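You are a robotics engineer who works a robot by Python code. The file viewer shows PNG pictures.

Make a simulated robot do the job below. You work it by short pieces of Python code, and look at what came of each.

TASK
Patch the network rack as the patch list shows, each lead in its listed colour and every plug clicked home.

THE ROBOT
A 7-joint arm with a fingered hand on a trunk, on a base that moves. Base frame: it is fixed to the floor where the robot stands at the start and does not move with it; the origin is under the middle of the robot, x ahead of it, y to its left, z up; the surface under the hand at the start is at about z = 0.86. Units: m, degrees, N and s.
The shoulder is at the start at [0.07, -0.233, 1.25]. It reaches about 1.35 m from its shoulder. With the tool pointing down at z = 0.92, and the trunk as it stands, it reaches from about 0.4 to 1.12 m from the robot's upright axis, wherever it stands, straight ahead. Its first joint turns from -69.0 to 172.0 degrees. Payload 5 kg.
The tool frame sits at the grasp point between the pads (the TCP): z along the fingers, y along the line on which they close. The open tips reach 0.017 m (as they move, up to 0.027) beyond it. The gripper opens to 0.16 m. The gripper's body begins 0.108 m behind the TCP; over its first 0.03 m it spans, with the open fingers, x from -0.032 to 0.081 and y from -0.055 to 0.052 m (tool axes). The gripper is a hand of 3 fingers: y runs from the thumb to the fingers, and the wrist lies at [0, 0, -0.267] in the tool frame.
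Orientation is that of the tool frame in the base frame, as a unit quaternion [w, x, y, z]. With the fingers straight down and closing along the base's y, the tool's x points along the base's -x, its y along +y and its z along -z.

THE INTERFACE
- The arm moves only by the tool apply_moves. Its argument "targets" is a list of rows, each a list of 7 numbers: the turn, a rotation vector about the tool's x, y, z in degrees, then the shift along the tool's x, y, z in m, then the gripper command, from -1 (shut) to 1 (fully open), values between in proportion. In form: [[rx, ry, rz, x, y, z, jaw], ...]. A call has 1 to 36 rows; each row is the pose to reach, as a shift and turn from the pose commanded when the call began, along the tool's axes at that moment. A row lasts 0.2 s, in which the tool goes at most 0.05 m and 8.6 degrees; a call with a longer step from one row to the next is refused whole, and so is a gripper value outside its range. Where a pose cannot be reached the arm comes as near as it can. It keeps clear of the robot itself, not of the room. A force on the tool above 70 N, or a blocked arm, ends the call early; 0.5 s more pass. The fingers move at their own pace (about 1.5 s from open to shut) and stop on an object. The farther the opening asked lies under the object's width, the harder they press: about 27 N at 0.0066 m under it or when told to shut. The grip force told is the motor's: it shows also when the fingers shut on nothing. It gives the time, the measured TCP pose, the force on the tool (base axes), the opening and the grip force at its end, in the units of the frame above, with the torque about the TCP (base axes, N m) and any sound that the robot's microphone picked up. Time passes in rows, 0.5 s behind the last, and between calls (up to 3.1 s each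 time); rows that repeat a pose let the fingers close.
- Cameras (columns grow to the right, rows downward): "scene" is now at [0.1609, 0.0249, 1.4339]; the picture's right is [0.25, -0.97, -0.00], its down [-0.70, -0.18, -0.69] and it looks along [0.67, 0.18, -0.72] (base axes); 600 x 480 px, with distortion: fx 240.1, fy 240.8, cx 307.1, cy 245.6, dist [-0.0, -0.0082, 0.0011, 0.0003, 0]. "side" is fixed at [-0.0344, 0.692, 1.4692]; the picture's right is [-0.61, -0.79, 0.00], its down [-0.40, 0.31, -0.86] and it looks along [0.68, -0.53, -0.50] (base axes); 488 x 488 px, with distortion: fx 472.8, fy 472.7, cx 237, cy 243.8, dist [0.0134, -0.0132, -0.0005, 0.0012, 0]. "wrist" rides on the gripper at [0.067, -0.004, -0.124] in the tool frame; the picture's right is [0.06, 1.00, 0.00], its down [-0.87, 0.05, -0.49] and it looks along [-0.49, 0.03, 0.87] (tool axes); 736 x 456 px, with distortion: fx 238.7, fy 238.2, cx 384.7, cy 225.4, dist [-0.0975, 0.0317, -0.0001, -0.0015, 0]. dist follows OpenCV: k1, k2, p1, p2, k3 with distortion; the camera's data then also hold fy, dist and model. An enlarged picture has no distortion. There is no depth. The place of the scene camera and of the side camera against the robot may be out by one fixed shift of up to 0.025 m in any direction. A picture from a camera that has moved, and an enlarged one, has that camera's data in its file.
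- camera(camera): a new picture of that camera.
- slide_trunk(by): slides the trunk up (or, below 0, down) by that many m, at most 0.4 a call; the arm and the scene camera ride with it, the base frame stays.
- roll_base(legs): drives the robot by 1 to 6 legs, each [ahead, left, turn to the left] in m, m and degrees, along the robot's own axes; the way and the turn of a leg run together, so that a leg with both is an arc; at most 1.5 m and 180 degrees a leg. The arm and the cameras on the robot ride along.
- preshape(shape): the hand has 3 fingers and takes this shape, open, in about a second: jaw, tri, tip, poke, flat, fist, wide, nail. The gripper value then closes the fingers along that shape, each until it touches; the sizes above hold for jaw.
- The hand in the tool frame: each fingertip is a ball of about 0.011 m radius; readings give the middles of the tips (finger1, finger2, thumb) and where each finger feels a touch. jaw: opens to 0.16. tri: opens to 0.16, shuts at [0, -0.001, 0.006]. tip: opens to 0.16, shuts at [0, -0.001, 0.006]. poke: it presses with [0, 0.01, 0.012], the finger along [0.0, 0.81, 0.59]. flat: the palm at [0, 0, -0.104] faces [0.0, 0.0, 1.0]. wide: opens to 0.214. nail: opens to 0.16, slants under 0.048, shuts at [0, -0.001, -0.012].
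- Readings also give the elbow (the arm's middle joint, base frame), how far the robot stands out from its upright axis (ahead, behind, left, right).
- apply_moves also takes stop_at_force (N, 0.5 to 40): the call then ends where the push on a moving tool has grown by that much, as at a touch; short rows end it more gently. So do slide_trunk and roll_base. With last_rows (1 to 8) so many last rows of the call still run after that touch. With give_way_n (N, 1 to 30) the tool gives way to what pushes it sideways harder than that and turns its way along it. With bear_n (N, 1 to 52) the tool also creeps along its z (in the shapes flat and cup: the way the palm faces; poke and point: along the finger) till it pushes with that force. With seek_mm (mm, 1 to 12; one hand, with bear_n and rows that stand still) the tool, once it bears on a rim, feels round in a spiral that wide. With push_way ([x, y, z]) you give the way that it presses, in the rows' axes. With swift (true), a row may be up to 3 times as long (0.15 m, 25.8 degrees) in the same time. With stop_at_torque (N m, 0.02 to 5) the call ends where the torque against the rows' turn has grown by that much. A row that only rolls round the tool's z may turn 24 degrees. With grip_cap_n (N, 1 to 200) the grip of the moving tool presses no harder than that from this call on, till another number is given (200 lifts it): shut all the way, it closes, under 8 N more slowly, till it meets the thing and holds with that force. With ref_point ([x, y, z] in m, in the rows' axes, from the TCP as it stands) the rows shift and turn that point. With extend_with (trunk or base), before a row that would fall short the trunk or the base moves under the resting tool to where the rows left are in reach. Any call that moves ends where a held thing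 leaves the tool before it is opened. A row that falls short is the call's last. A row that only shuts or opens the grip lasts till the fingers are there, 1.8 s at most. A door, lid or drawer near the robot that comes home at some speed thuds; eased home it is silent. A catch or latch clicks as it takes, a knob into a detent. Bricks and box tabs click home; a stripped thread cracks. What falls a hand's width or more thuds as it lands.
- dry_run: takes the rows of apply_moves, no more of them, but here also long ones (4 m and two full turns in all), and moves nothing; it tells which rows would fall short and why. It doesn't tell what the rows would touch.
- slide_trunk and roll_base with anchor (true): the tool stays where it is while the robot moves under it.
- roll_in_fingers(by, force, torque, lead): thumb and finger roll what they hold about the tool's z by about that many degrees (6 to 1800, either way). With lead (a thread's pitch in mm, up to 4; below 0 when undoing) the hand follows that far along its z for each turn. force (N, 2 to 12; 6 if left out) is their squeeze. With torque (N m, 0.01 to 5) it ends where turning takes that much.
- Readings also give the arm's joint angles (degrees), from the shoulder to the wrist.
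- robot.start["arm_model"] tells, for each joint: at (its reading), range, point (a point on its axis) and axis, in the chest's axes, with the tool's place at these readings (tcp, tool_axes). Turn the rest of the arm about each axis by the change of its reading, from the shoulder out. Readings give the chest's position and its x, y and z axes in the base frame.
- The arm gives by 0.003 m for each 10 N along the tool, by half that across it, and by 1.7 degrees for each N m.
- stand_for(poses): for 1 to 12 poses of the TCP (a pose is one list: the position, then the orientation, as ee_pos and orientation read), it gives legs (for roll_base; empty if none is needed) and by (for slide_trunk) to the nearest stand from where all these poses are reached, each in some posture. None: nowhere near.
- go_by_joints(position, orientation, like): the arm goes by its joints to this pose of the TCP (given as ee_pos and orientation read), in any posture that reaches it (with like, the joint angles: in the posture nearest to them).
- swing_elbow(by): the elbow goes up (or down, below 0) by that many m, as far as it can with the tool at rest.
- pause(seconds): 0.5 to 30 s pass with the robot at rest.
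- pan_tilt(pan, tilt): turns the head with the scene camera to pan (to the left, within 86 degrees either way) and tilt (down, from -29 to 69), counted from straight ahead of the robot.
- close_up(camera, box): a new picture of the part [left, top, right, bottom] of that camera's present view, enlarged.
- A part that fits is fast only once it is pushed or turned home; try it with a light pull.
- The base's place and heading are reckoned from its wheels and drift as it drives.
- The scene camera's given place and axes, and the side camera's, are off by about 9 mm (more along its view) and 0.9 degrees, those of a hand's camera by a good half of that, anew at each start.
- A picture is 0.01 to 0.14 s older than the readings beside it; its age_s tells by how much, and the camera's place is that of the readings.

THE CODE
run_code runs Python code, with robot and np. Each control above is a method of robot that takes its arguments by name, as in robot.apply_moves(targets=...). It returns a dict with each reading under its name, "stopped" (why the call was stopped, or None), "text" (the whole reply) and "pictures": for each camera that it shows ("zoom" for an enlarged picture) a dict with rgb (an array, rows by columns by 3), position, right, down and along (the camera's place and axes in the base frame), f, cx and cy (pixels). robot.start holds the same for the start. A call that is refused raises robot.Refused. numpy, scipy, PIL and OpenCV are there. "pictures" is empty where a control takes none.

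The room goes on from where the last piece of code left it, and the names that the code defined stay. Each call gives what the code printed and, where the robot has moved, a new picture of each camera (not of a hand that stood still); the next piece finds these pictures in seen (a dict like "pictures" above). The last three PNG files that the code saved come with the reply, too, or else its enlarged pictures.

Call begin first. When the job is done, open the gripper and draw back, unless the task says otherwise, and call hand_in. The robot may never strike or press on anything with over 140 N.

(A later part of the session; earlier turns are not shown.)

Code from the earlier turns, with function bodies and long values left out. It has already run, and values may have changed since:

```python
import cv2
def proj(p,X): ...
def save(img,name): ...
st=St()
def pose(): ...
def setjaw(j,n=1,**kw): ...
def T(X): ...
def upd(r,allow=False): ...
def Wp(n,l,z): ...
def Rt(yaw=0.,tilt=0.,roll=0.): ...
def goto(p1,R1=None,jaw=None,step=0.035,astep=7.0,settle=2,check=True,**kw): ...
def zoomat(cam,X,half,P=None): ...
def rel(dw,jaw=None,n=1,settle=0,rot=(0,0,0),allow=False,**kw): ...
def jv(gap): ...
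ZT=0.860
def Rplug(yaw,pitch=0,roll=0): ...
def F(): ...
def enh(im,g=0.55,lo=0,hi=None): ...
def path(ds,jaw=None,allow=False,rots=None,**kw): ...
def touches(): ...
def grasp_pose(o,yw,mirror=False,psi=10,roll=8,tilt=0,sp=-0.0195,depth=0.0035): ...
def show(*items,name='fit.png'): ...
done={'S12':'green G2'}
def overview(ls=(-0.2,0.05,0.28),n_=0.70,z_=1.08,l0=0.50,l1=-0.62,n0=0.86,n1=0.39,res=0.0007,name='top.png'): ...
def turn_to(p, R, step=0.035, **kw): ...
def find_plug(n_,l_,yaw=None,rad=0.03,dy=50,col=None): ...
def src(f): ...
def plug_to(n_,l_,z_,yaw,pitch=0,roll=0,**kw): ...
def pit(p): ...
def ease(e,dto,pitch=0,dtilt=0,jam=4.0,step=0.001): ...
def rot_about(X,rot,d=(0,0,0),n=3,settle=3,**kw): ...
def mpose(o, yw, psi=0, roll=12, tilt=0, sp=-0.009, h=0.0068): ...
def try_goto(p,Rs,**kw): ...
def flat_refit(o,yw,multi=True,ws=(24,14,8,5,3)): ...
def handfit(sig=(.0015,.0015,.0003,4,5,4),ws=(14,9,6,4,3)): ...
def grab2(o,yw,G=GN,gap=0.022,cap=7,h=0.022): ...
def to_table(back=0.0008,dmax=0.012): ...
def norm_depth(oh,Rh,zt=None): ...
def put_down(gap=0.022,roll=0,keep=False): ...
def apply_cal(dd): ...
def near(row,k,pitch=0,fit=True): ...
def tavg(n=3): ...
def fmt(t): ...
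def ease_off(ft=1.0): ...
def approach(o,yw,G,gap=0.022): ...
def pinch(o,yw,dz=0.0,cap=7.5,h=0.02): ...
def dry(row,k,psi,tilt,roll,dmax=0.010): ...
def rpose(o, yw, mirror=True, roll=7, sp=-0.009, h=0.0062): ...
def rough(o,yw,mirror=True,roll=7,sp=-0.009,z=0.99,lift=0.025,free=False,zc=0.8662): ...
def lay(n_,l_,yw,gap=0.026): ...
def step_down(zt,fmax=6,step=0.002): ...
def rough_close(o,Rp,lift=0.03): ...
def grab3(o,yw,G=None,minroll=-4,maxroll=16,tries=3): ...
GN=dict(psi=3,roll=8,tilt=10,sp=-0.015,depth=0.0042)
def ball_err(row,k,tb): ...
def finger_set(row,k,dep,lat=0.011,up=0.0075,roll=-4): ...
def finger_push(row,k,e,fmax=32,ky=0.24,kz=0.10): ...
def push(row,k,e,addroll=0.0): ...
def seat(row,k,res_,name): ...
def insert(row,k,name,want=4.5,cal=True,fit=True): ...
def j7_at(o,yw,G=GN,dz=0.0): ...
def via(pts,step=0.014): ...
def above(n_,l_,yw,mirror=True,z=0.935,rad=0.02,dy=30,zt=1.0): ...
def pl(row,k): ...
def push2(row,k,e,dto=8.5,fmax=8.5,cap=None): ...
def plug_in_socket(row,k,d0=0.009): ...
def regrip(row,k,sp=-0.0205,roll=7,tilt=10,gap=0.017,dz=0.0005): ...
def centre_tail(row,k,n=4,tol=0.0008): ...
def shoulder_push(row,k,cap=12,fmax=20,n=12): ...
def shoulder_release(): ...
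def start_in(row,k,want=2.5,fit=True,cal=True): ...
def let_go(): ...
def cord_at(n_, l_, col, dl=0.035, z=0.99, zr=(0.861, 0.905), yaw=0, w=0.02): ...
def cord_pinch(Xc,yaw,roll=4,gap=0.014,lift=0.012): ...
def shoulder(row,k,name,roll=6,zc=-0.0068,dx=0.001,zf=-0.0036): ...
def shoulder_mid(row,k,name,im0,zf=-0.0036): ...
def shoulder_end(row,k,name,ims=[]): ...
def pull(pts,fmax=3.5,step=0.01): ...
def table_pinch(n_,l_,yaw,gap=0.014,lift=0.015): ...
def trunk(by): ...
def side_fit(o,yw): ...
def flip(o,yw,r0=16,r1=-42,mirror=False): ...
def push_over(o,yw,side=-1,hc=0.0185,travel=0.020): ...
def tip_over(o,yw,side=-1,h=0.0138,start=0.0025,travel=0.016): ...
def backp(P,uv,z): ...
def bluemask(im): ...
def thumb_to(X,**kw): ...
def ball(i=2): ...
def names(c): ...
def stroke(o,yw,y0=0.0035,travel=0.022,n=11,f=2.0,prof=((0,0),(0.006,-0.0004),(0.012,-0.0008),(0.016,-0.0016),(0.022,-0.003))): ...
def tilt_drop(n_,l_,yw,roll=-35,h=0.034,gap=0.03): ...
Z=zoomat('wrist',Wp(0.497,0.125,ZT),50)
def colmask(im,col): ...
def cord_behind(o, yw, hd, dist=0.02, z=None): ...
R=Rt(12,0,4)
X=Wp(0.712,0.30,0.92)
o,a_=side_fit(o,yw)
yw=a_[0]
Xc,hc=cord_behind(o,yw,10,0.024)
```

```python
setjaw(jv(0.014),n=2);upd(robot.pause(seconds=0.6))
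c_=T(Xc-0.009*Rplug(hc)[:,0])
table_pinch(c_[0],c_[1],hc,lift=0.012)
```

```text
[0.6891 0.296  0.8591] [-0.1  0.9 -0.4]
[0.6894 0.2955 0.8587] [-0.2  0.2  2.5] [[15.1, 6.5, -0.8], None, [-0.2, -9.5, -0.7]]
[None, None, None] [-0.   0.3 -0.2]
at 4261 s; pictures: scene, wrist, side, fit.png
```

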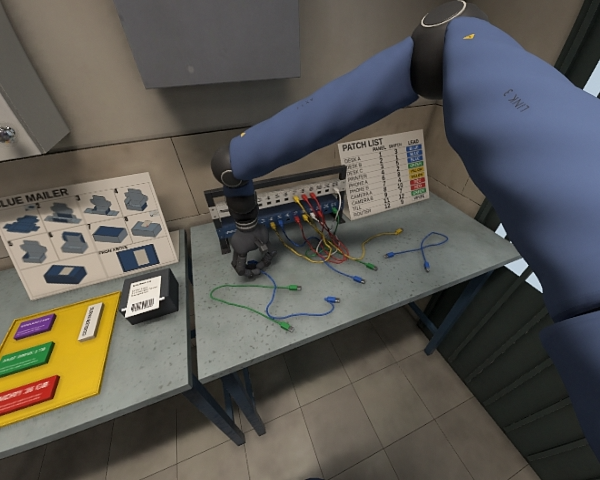

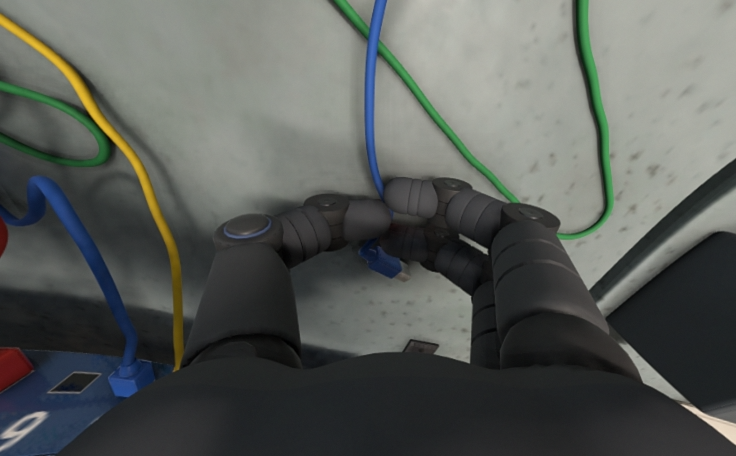

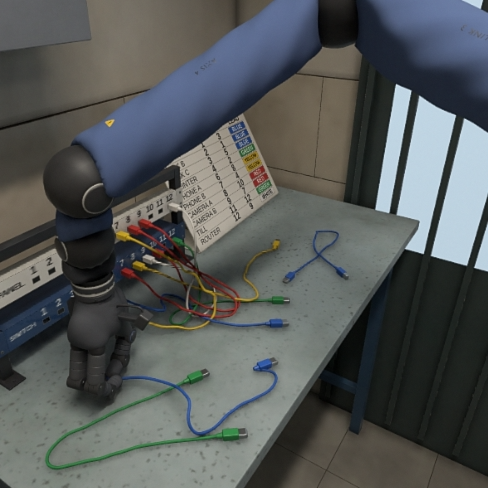

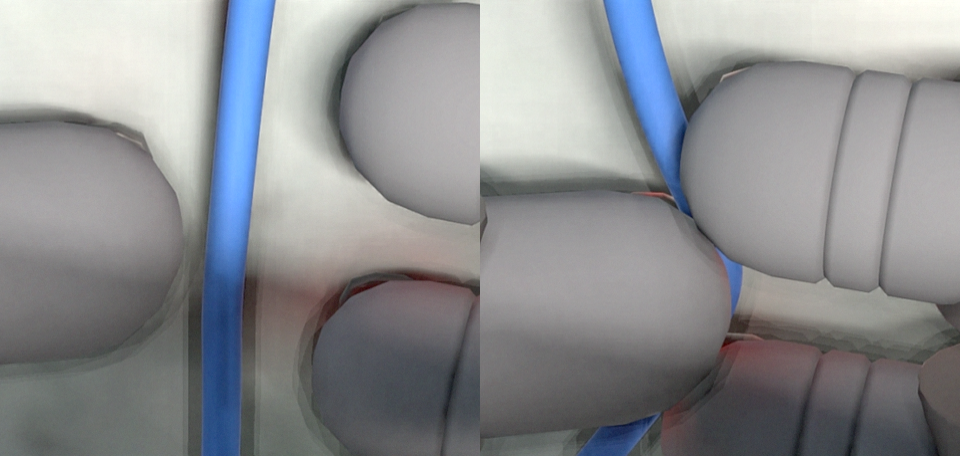

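```python
ims=[]
for i_ in range(3):
    rel([0,0,0.018],n=5,settle=1,allow=True);upd(robot.pause(seconds=0.5));ims.append(enh(zoomat('wrist',pose()[0]+Rplug(hc)[:,0]*0.02+[0,0,-0.02],62)['rgb'],0.7))
show(*ims);print(T(pose()[0]))
save(enh(zoomat('side',pose()[0],60)['rgb'],0.8),'z.png')
```

```text
[0.6886 0.2959 0.9221]
at 4267 s; pictures: scene, wrist, side, fit.png, z.png
```

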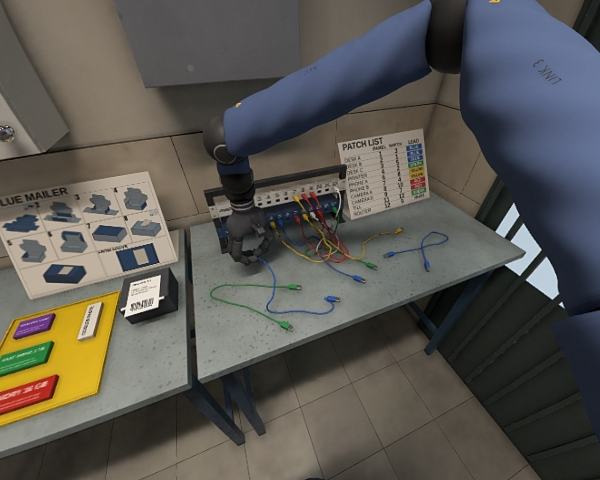

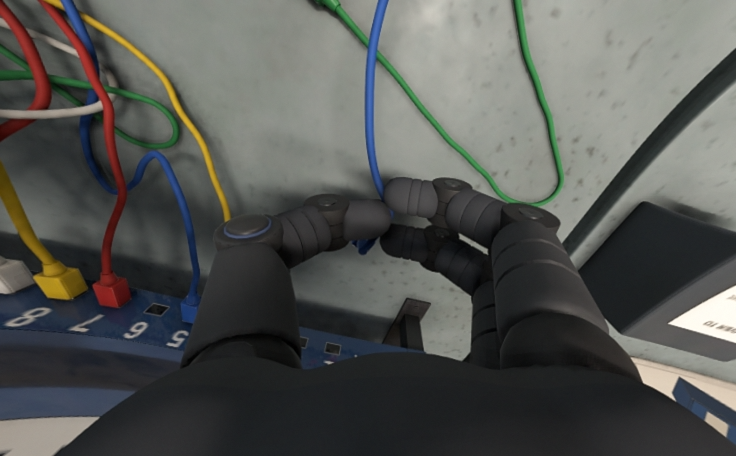

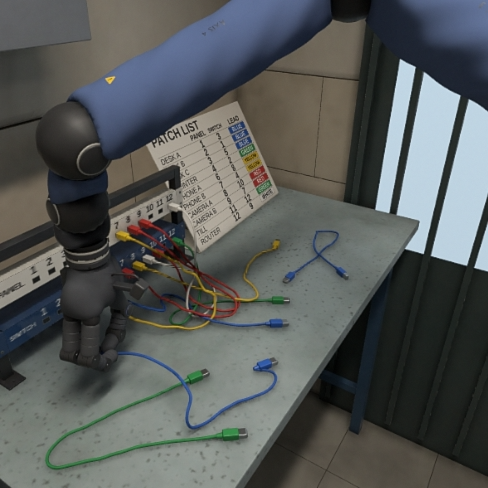

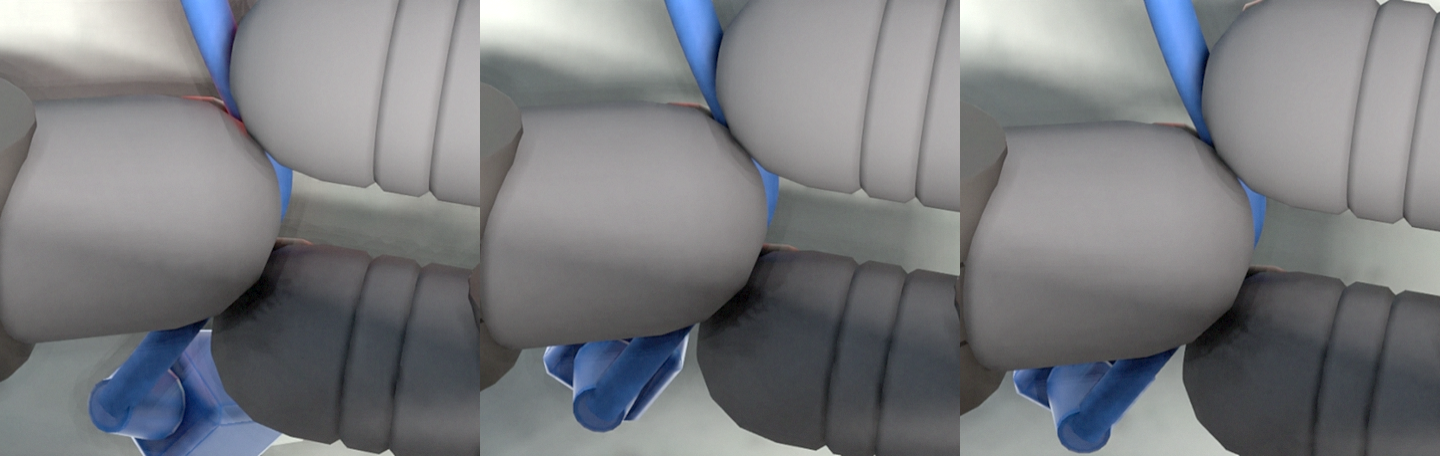

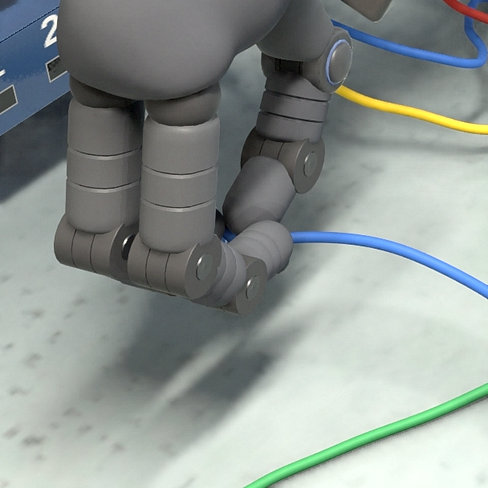

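```python
rel([0,0,0.03],n=6,settle=1,allow=True);upd(robot.pause(seconds=1.5))
p,R=pose();Xb=p+Rplug(hc)@[0.03,-0.012,-0.02]
Zs=zoomat('scene',Xb,25);Zd=zoomat('side',Xb,40);Zw=zoomat('wrist',Xb,40)
save(np.hstack([cv2.resize(enh(Z_['rgb'],0.8),(int(500*Z_['rgb'].shape[1]/Z_['rgb'].shape[0]),500)) for Z_ in(Zs,Zd,Zw)]),'z.png')
print(T(Zs['position']),T(Zd['position']),T(Xb))
```

```text
[0.1255 0.3462 1.4554] [0.1962 0.6645 1.4692] [0.7215 0.291  0.9341]
at 4274 s; pictures: scene, wrist, side, z.png
```

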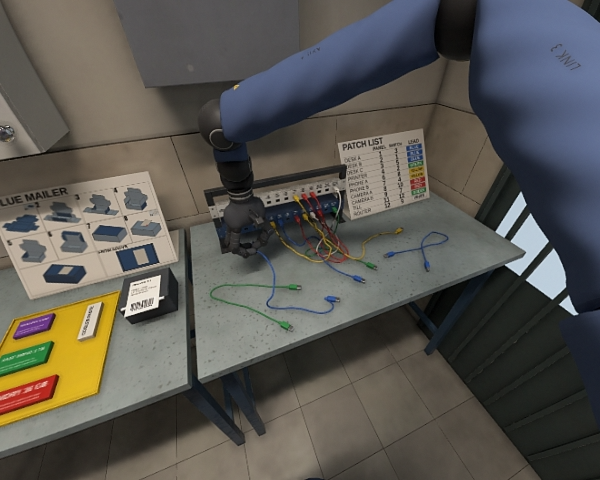

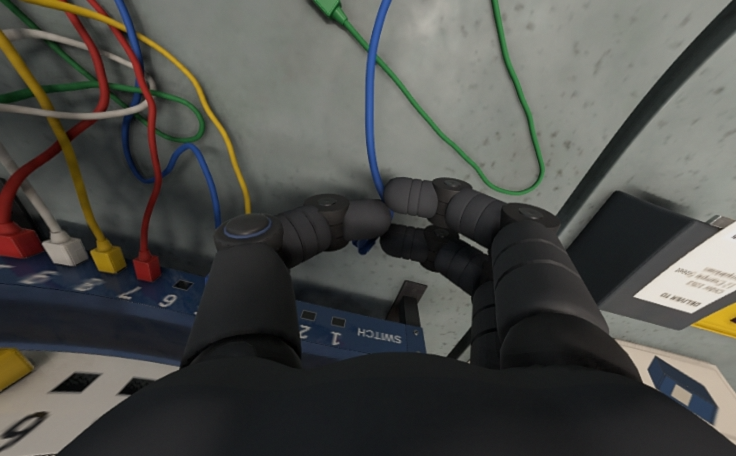

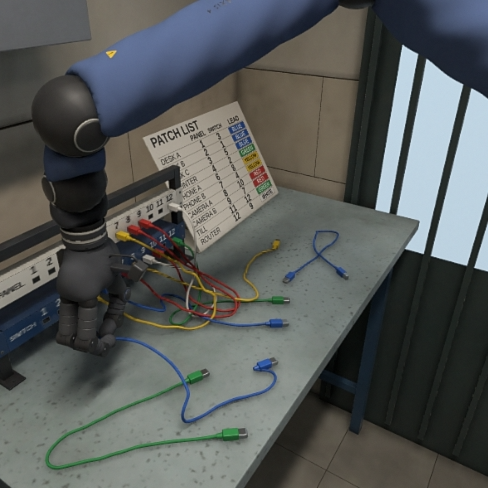

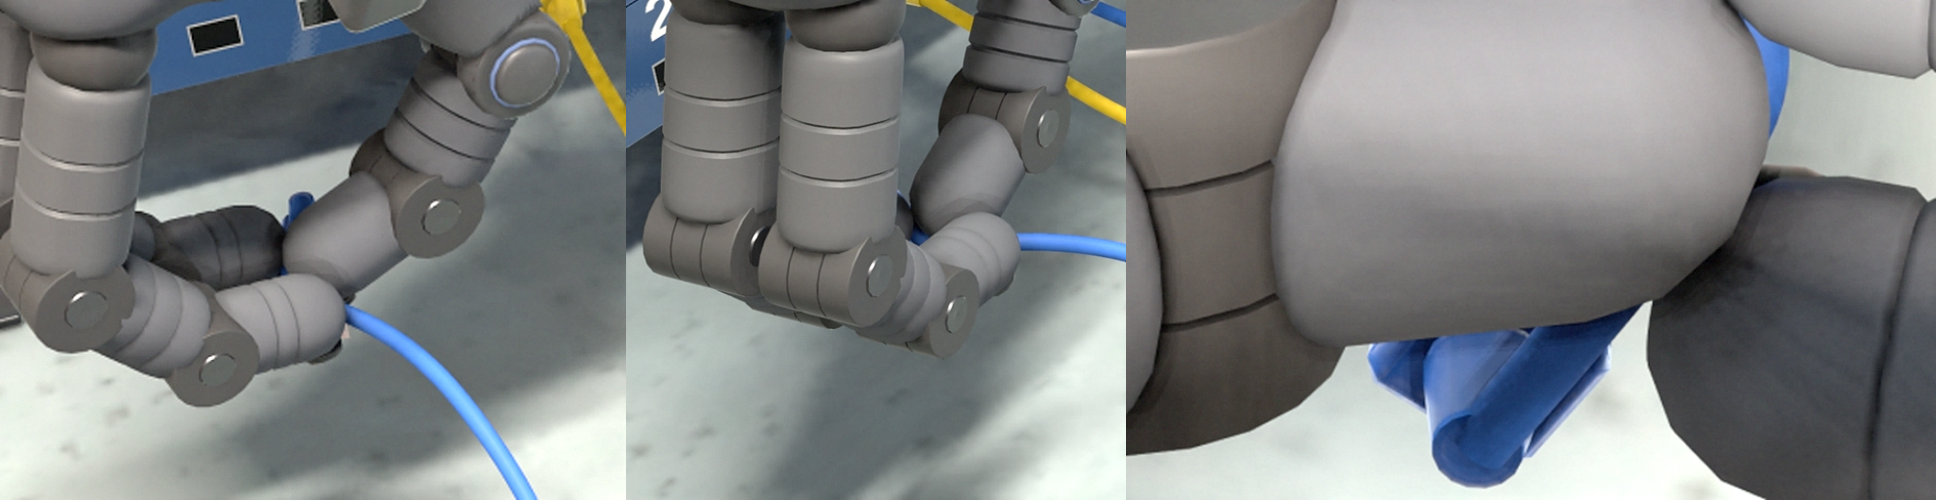

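```python
p,R=pose();goto([p[0],p[1],0.912],R,step=0.008,settle=2);upd(robot.pause(seconds=1.0))
dv=Rplug(155)[:,0];p0_=pose()[0].copy()
path([dv*s+[0,0,z] for s,z in((0.003,-0.003),(0.007,-0.006),(0.012,-0.009),(0.018,-0.011),(0.024,-0.014),(0.030,-0.017),(0.035,-0.021),(0.039,-0.025),(0.039,-0.025))]);upd(robot.pause(seconds=0.5))
p,R=pose();print(T(p));show(enh(zoomat('wrist',p+Rplug(hc)@[0.045,-0.018,-0.01],62)['rgb'],0.7))
```

```text
[0.6526 0.3117 0.8871]
at 4279 s; pictures: scene, wrist, side, fit.png
```

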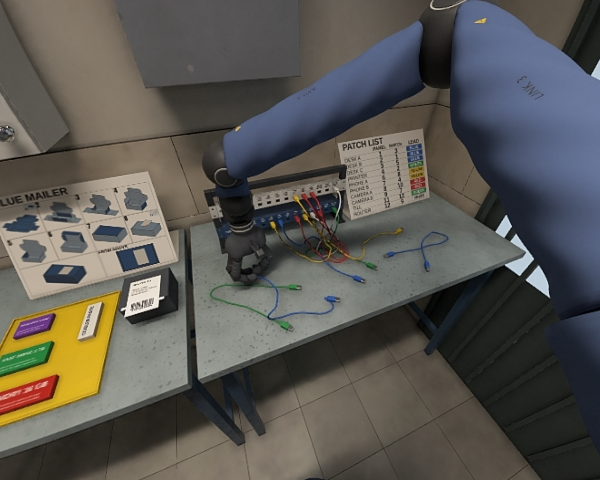

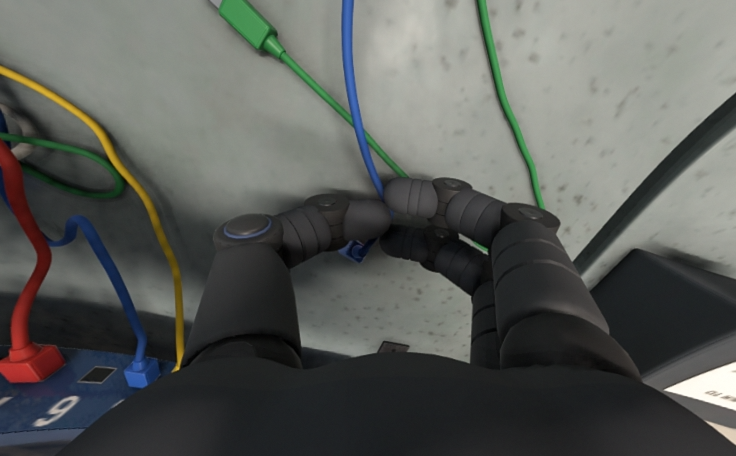

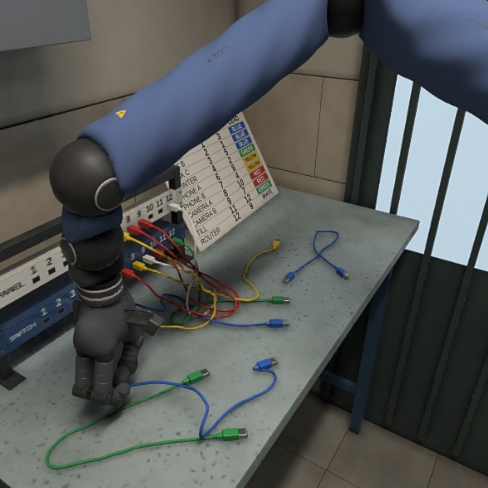

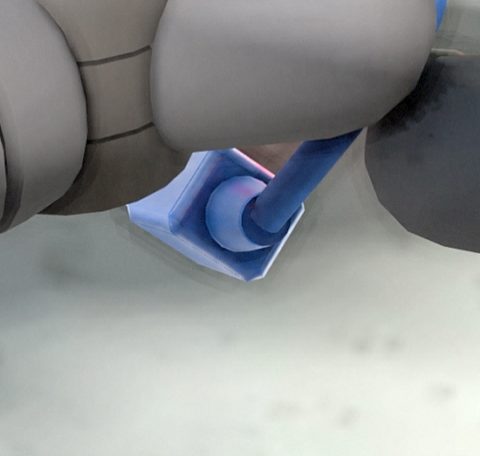

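```python
path([dv*s+[0,0,z] for s,z in((0.003,-0.003),(0.006,-0.006),(0.009,-0.009),(0.011,-0.012),(0.012,-0.015),(0.012,-0.015))]);upd(robot.pause(seconds=0.5))
p,R=pose();print(T(p),F());show(enh(zoomat('wrist',p+Rplug(hc)@[0.045,-0.022,-0.003],62)['rgb'],0.7))
```

```text
[0.6423 0.3179 0.8713] [ 0.1  0.2 -0.3]
at 4281 s; pictures: scene, wrist, side, fit.png
```

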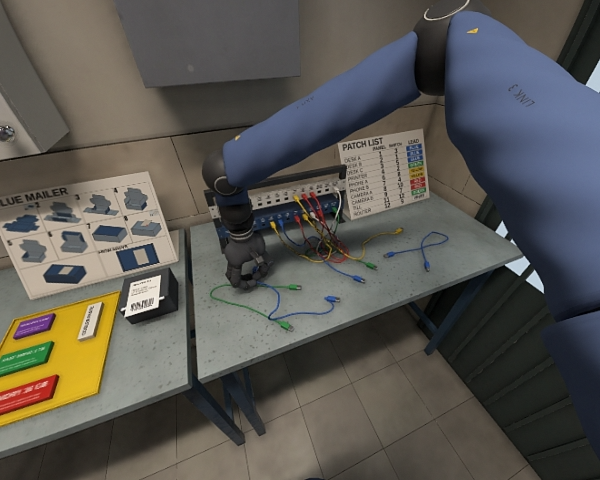

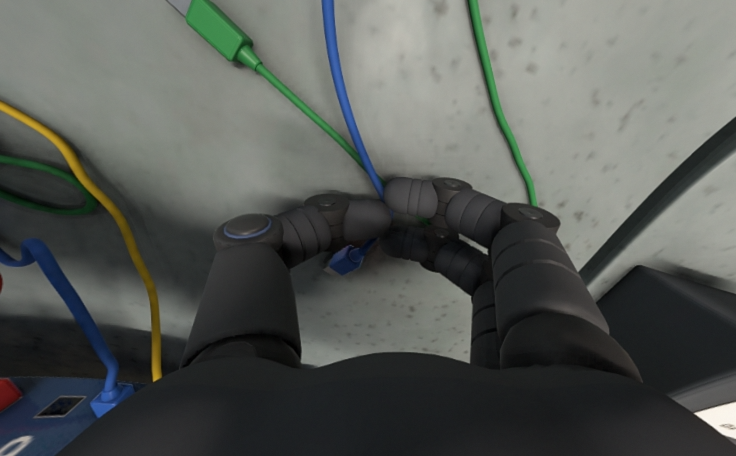

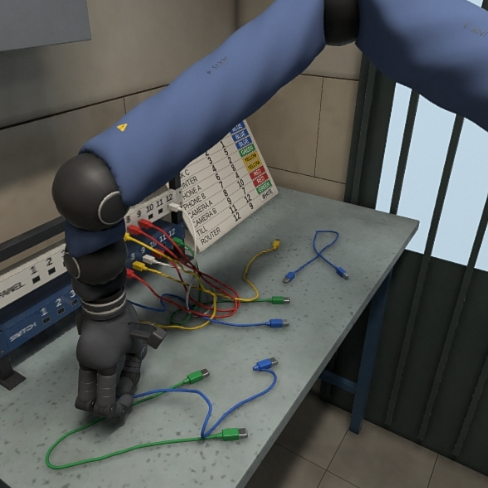

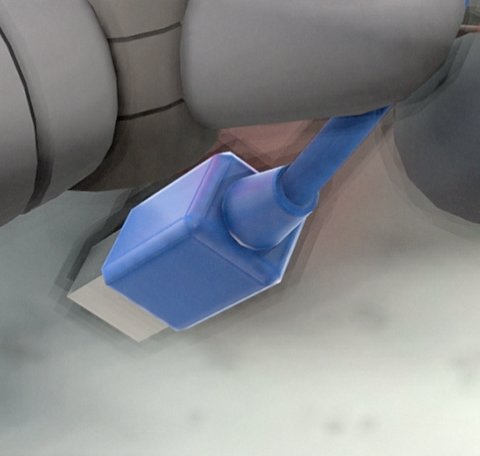

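```python
path([dv*s+[0,0,z] for s,z in((0.001,-0.002),(0.002,-0.004),(0.002,-0.006),(0.002,-0.006))]);setjaw(jv(0.02),n=2);upd(robot.pause(seconds=0.8))
rel([0,0,0.04],n=6,settle=1)
o=Wp(0.705,0.293,ZT+0.006);yw=-30
goto(o+[0,0,0.06]-Rplug(yw)[:,0]*0.01,Rt(yw,0,4),jaw=jv(0.046),settle=3,stop_at_force=4);upd(robot.pause(seconds=0.8))
o,yw=find_plug(0.695,0.298,yw,rad=0.03,dy=45);o,a_=side_fit(o,yw);yw=a_[0];print(T(o),a_)
```

```text
found [0.7154 0.289  0.866 ] -63 0.61
158 [0.715  0.2888 0.8659] [-64.7  -2.9   0.4] 0.40
141 [0.715  0.2886 0.8663] [-66.2   3.4  78.7] 0.48
138 [0.715  0.2887 0.8675] [-66.3   6.1  25.5] 0.63
[0.7149 0.2889 0.8662] [-64.6971  -2.8551   0.4233]
at 4290 s; pictures: scene, wrist, side, fit.png
```

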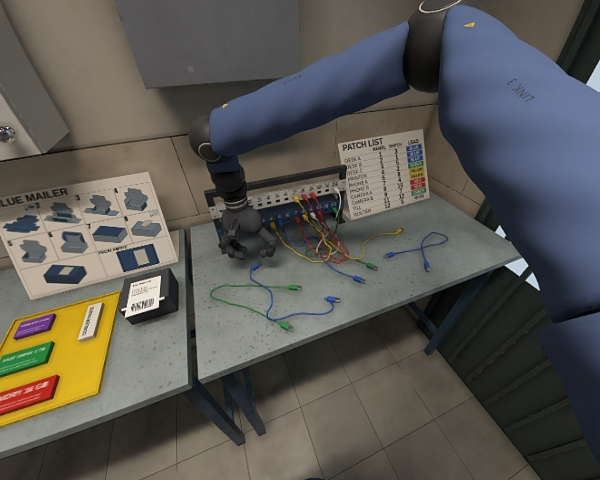

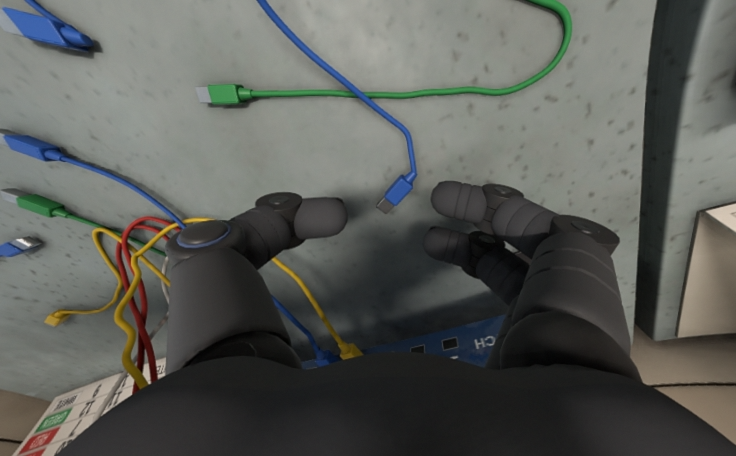

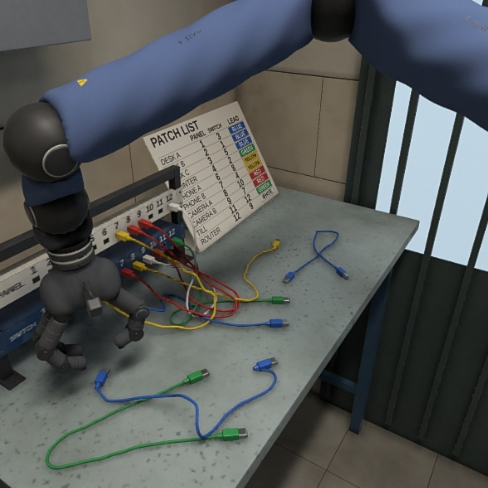

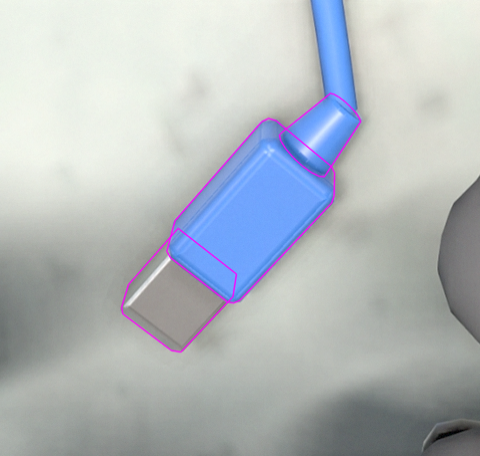

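```python
p,R=grasp_pose(o,yw,**GN);turn_to([p[0],p[1],0.925],R,jaw=jv(0.03),grip_cap_n=5)
ok=grab3(o,yw,minroll=-2,maxroll=12,tries=1);print(ok)
```

```text
plug [0.7152 0.2881 0.8658] yaw -65.0 rms 0.82 sc 159 dz -0.4 |  err [ 2.1 -0.4 -9. ]
plug [0.7153 0.29   0.8657] yaw -64.8 rms 0.79 sc 169 dz -0.8 |  err [ 0.3  0.3 -0. ]
STOPPED: stopped in row 9: the force on the tool changed by as much as was asked; the commanded pose now lies on the row's line, as far along as the tool got
table f -0.2 z 0.8659 [False, False, False]
 closed [[8.9, 3.2, -2.2], [-8.7, 6.3, -0.8], [-4.0, -7.9, -3.5]]
 closed [None, [-9.0, 7.0, -1.9], [-6.0, -6.9, -2.8]]
 closed [None, [-9.1, 7.0, -1.1], [-5.7, -6.8, -2.7]]
in hand d mm [-3.7 -1.2  0.1] ypr [-13.2  -2.    0.3] rms 0.65 score 91 sd [0.2 0.1 0.3 0.2 0.3 0.7]
oh [-23.8  -3.5   3.2] [16.2 11.9  9.2]
 lifted 7.1 [None, [-9.1, 6.8, -1.6], [-7.0, -5.9, -1.6]]
in hand d mm [0.1 0.9 0.1] ypr [-0.6  0.3 -2.6] rms 0.36 score 80 sd [0.2 0.1 0.3 0.2 0.3 0.7]
oh [-24.7  -2.8   4.8] psi,tilt,roll [16.3 12.4  6.6] 7.1 [None, [-18.3, 6.0, 2.2], [-17.4, -7.6, 2.5]]
== try 0 bad [16.3 12.4  6.6]
False
at 4325 s; pictures: scene, wrist, side, fit.png
```

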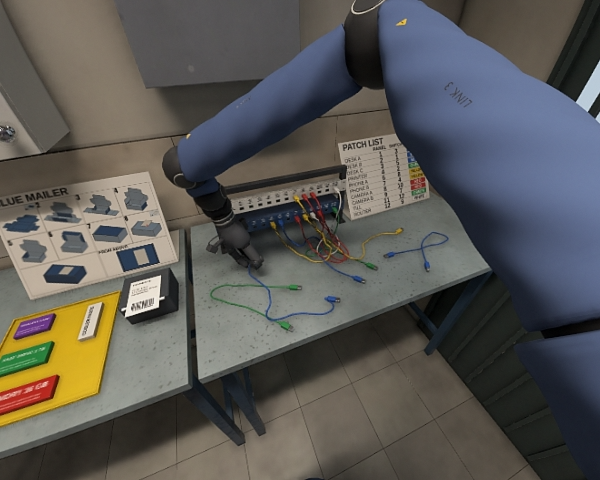

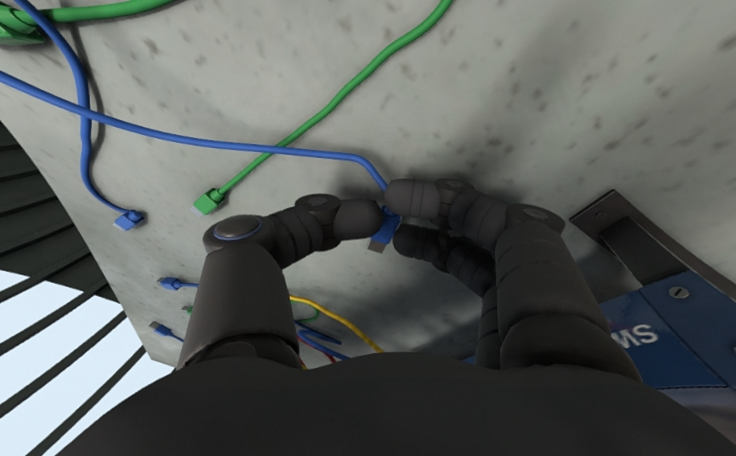

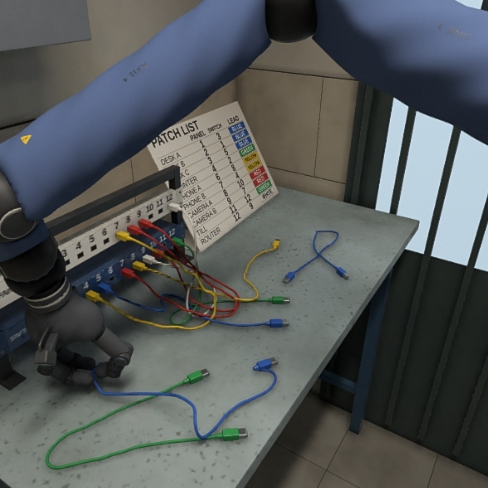

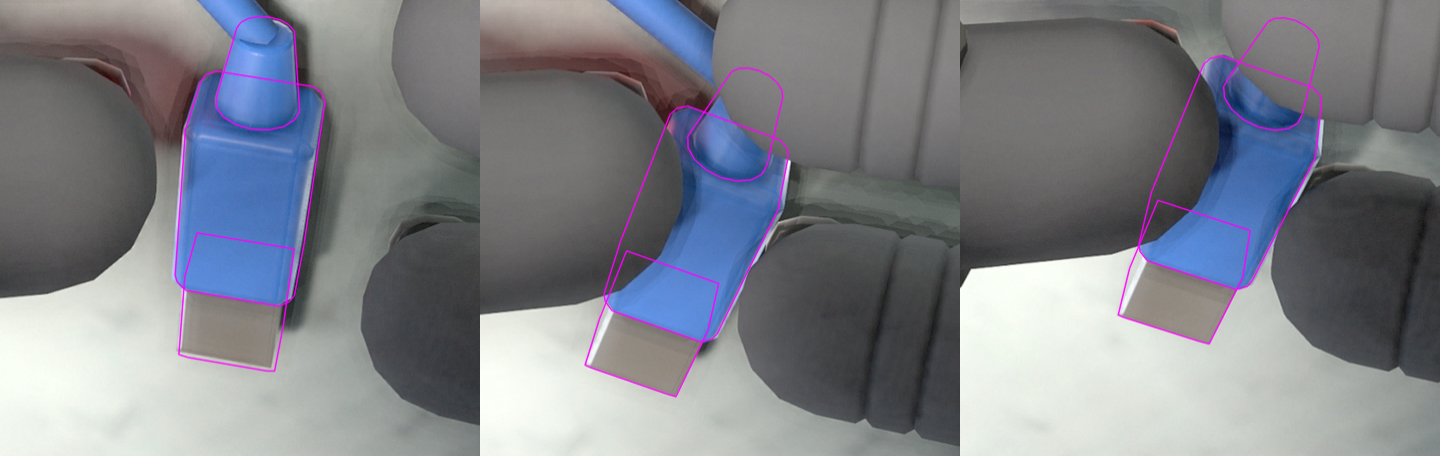

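```python
plug_to(0.735,0.305,0.882,0,step=0.008,settle=1,stop_at_force=4);print(fmt(touches()))
o,yw=lay(0.742,0.305,5,gap=0.026)
upd(robot.pause(seconds=0.6));o,a_=side_fit(o,yw);yw=a_[0];print(T(o),a_)
```

```text
[None, [-8.4, 7.3, -1.4], [-7.4, -5.9, -1.9]]
STOPPED: stopped in row 9: the force on the tool changed by as much as was asked; the commanded pose now lies on the row's line, as far along as the tool got
laid [0.7434 0.3047 0.8665]
161 [0.7348 0.3097 0.8658] [-15.4  -3.2   1.7] 0.61
121 [0.7347 0.3094 0.8673] [-14.5  -3.5  41.8] 0.56
36 [0.7352 0.3083 0.8663] [ -2.2  16.1 -47.7] 0.32
[0.7346 0.3096 0.8662] [-15.356   -3.2447   1.7076]
at 4338 s; pictures: scene, wrist, side, fit.png
```

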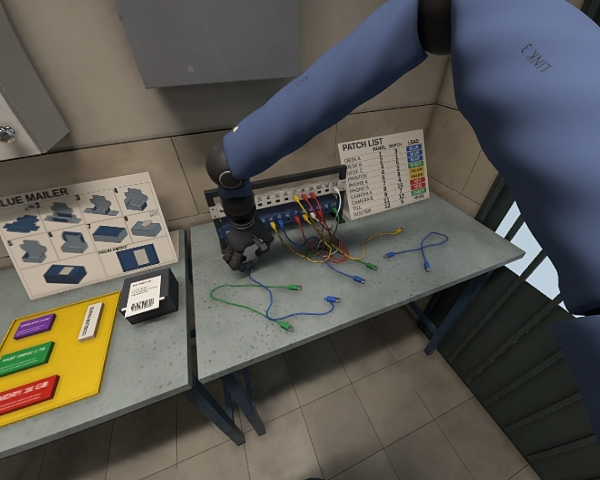

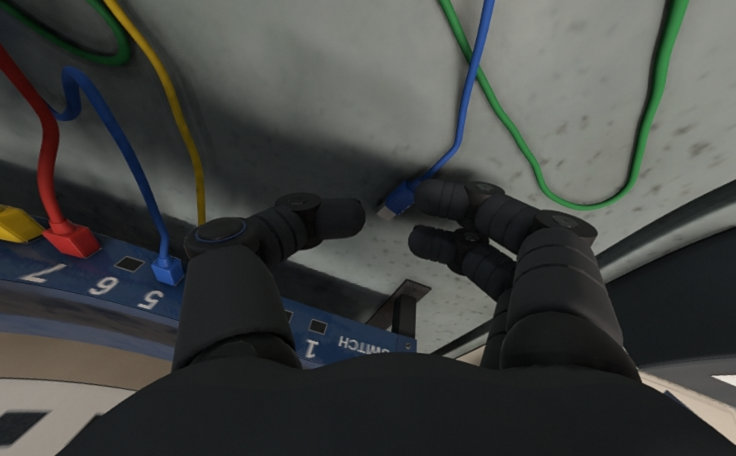

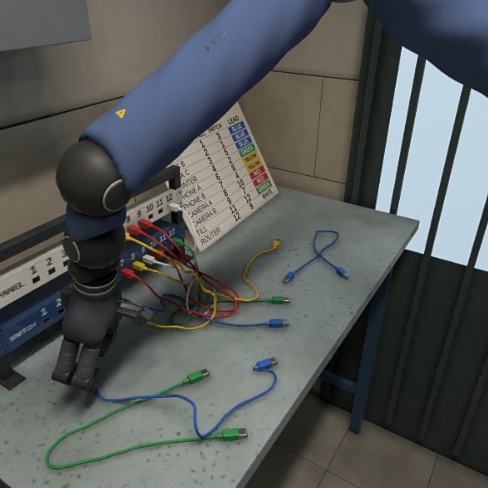

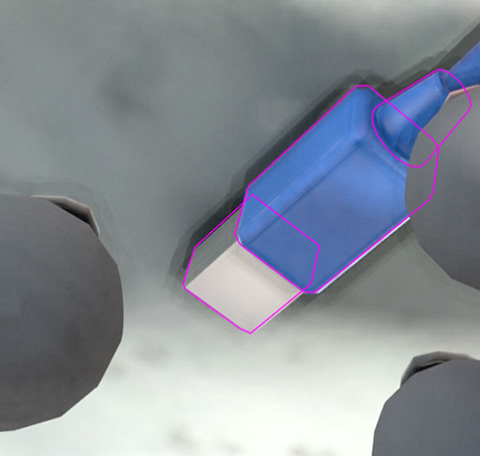

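```python
p,R=grasp_pose(o,yw,**GN);goto([p[0],p[1],0.90],R,jaw=jv(0.026),settle=2,grip_cap_n=5)
ok=grab3(o,yw,minroll=-2,maxroll=12,tries=1);print(ok)
```

```text
plug [0.7375 0.3103 0.8653] yaw -16.8 rms 1.04 sc 201 dz -1.9 |  err [  1.3   0.2 -11.3]
plug [0.7368 0.3094 0.8655] yaw -16.3 rms 0.93 sc 184 dz -1.1 |  err [-0.7  0.7 -0.8]
STOPPED: stopped in row 8: the force on the tool changed by as much as was asked; the commanded pose now lies on the row's line, as far along as the tool got
table f 0.5 z 0.8667 [True, False, False]
 closed [[9.2, 3.1, -1.9], [-8.7, 4.8, -2.2], [-1.9, -8.4, -5.2]]
 closed [[8.6, 2.2, -1.8], [-13.4, 6.1, -4.9], [0.7, -8.1, -8.1]]
in hand d mm [ 0.1  0.7 -0.1] ypr [ 1.3 -1.5  1.3] rms 0.73 score 98 sd [0.2 0.1 0.3 0.2 0.3 0.7]
oh [-22.3   0.2   1.9] [ 1.7 11.4  9.4]
 lifted 7.8 [[9.0, 2.1, -1.7], [-10.0, 6.0, -3.0], [-1.0, -8.3, -6.6]]
in hand d mm [ 0.1 -0.1  0.3] ypr [-2.3 -2.7 -4.6] rms 0.65 score 84 sd [0.2 0.  0.3 0.2 0.4 0.9]
oh [-21.9  -0.7   3.1] psi,tilt,roll [ 2.9 14.3  4.9] 7.8 [[-31.3, 1.5, -3.1], [-13.6, 6.2, 2.3], [-22.9, -8.4, 4.7]]
== try 0 OK [ 2.9 14.3  4.9]
True
at 4367 s; pictures: scene, wrist, side, fit.png
```

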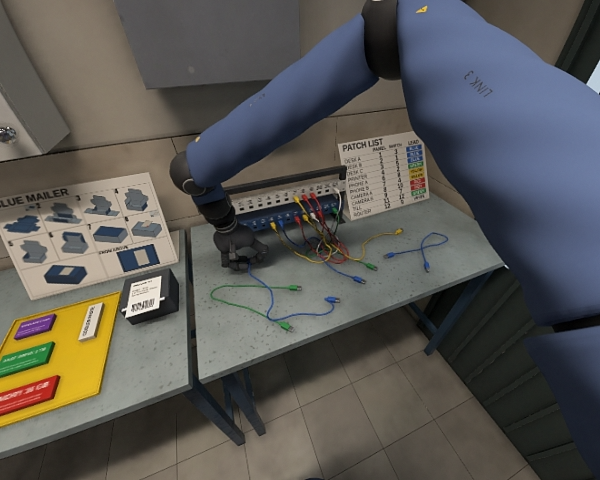

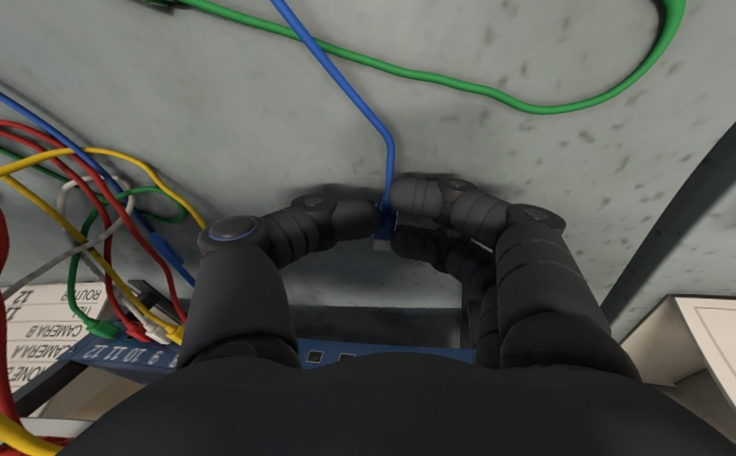

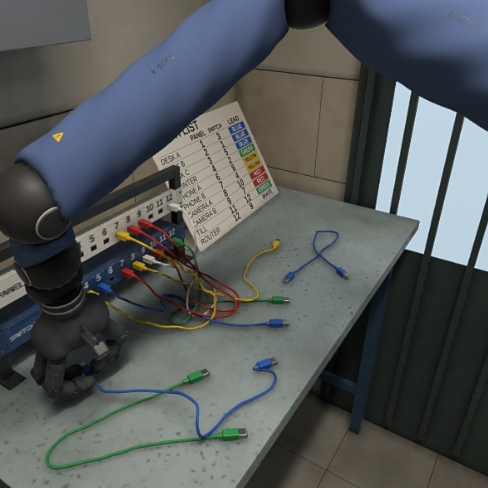

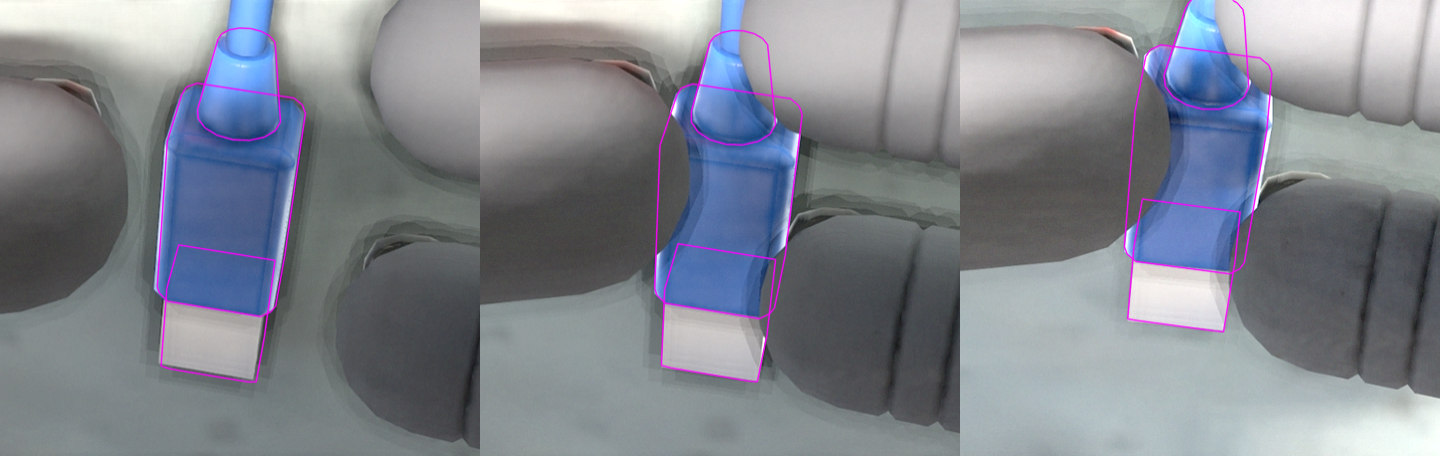

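```python
l3=pl('S',3)[1];print(pl('S',3))
plug_to(0.74,0.29,0.955,0,step=0.012,settle=0,stop_at_force=5)
plug_to(0.77,l3,0.955,0,step=0.012,settle=1,stop_at_force=5)
plug_to(0.776,l3,0.944,0,step=0.008,settle=2,stop_at_force=5);upd(robot.pause(seconds=0.6));print(F())
print(start_in('S',3,want=2.5))
```

```text
[0.8381 0.2305 0.9298]
[ 0.1  0.1 -0. ]
in hand d mm [-0.1  0.3  0.3] ypr [-0.8  0.3 -2.2] rms 0.61 score 87 sd [0.2 0.  0.3 0.2 0.3 0.9]
oh [-21.7  -0.7   3. ] psi,tilt,roll [ 3.2 14.2  2.6] 7.0 [[-31.7, 2.0, -2.9], [-13.8, 5.5, 2.0], [-22.0, -8.8, 4.3]]
e [-2.1 -0.4  0.6] [-0.1  0.2 -1.6] [[9.1, 1.2, -1.9], [-10.4, 6.0, -2.6], [-2.4, -8.0, -6.0]]
-1.1:[-0.5, -0.1, 0.0] 0.1:[-0.1, 0.0, -0.4] 1.0:[-1.2, 0.7, -0.4] 1.8:[-2.3, -0.3, 0.1] 2.8:[-3.1, 1.0, 0.5] 3.5:[-4.9, 0.3, 1.1] 4.4:[-6.1, 0.2, 0.8] 5.6:[-5.4, 0.4, 0.9] 6.7:[-5.3, 1.0, 1.1] 7.9:[-5.0, 0.5, -0.2] 8.4:[-8.0, -0.2, 0.6] [[9.7, 2.3, -2.0], [-11.9, 5.3, -2.2], [-0.1, -7.6, -6.0]] 7.7
rack n=2 dt [-1.2 -0.8 -0.5] rms 0.04 | tip-socket (in,left,up) mm [ 8.89 -1.36  0.31] ypr [-0.1  0.1 -3. ]
part
at 4409 s; pictures: scene, wrist, side, fit.png
```

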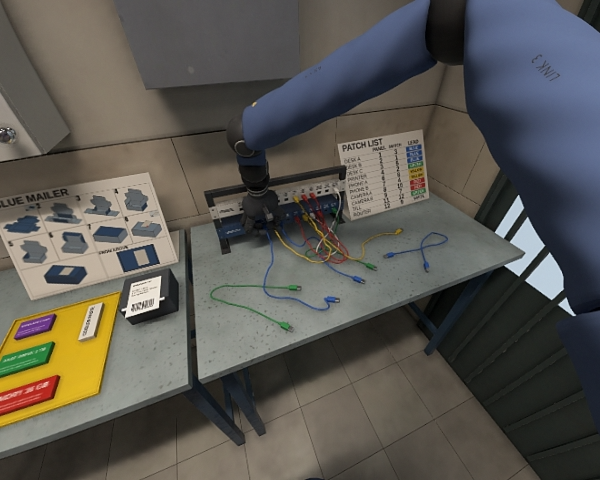

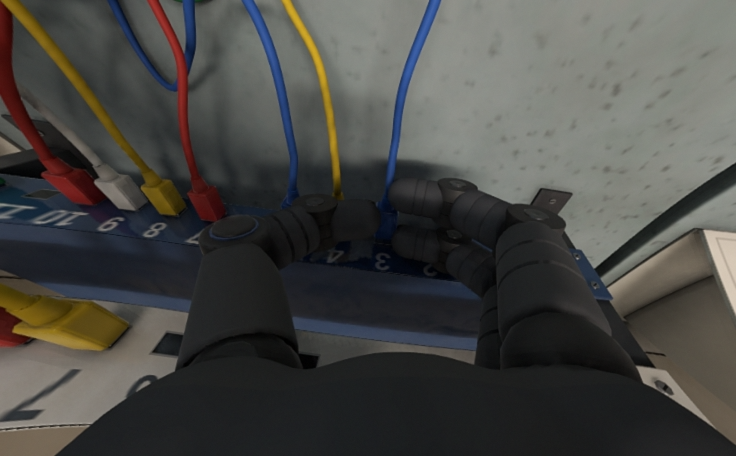

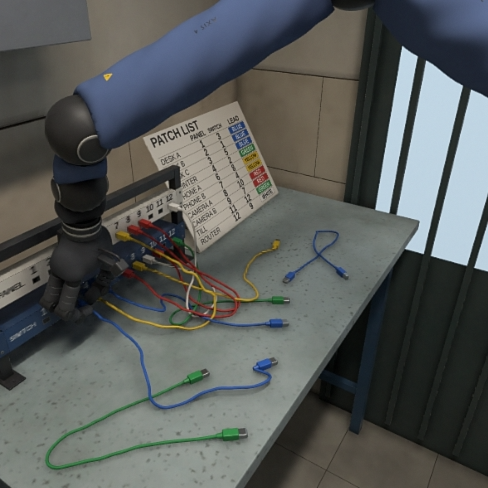

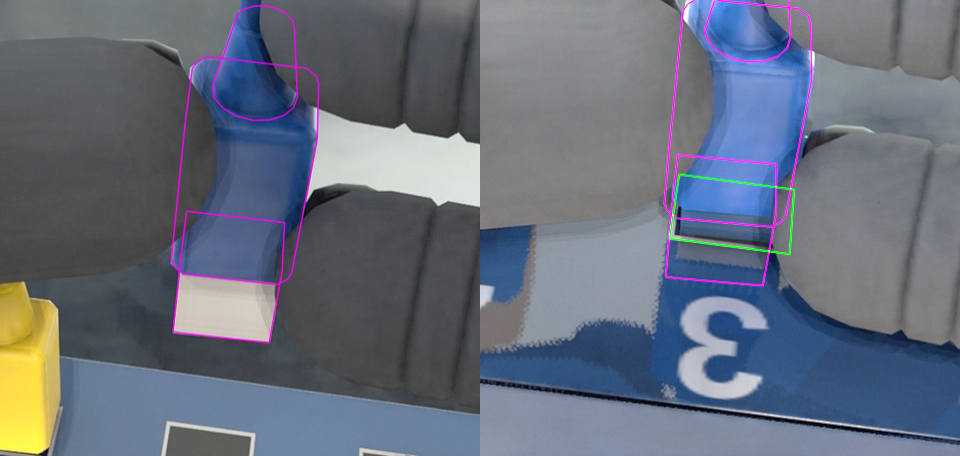

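```python
let_go();shoulder('S',3,'B3');print(done)
```

```text
tail [-28.8  -1.3  -0.1] dep 8.2
want [-27.   -0.8  -6.8] at [-27.1  -0.6  -5.6] [-3.2  0.3  2.7] [None, None, [-4.2, -30.5, -5.7]]
closed [-2.5 -0.4  1.4] [None, [-15.5, 3.5, -10.7], [-5.5, -15.8, -10.4]]
  tail [-24.5  -0.4  -1.7] c [-26.8  -1.   -6.2] [-2.5 -0.4  1.4] [None, [-15.5, 3.5, -10.7], [-5.5, -15.8, -10.4]]
  tail [-24.5  -0.2  -1.4] c [-26.7  -0.8  -5.6] [-1.9 -0.3 -0.2] [None, [-14.7, 3.6, -9.7], [-6.2, -14.3, -10.8]]
  tail [-24.5  -0.1  -1.3] c [-26.9  -0.8  -4.8] [-2.4  0.  -0.8] [None, [-15.2, 4.3, -10.0], [-6.1, -12.4, -12.6]]
  >> heard: snap
[-5.5, -0.8, 1.0] [-8.6, -1.0, 1.0] [-9.4, -1.2, 0.4] [-11.4, -0.8, -0.2] [-14.9, 0.1, 0.4] [-18.8, 0.7, 2.2] [-19.4, 0.1, 2.1] [-19.2, 0.4, 0.4] [-19.3, 0.6, 1.5] [-16.6, 1.0, 2.5] [None, [-14.5, 5.4, -9.4], [-3.7, -17.0, -10.3]] True
rack n=7 dt [-0.5 -0.9 -0.5] rms 0.08 | depth 13.5 [-0.1  0.1] [-0.4 -0.6 -3.7] rms 0.82 sc 122
OK ['S12', 'S10', 'S5', 'S9', 'S8', 'P12', 'S7', 'P9', 'S4', 'P8', 'P7', 'S3']
{'S12': 'green G2', 'S10': 'red R2', 'S5': 'blue B1', 'S9': 'white', 'S8': 'yellow Y2', 'P12': 'white', 'S7': 'red R1', 'P9': 'red R1', 'S4': 'yellow Y1', 'P8': 'red R2', 'P7': 'yellow Y1', 'S3': 'B3'}
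at 4456 s; pictures: scene, wrist, side, fit.png
```

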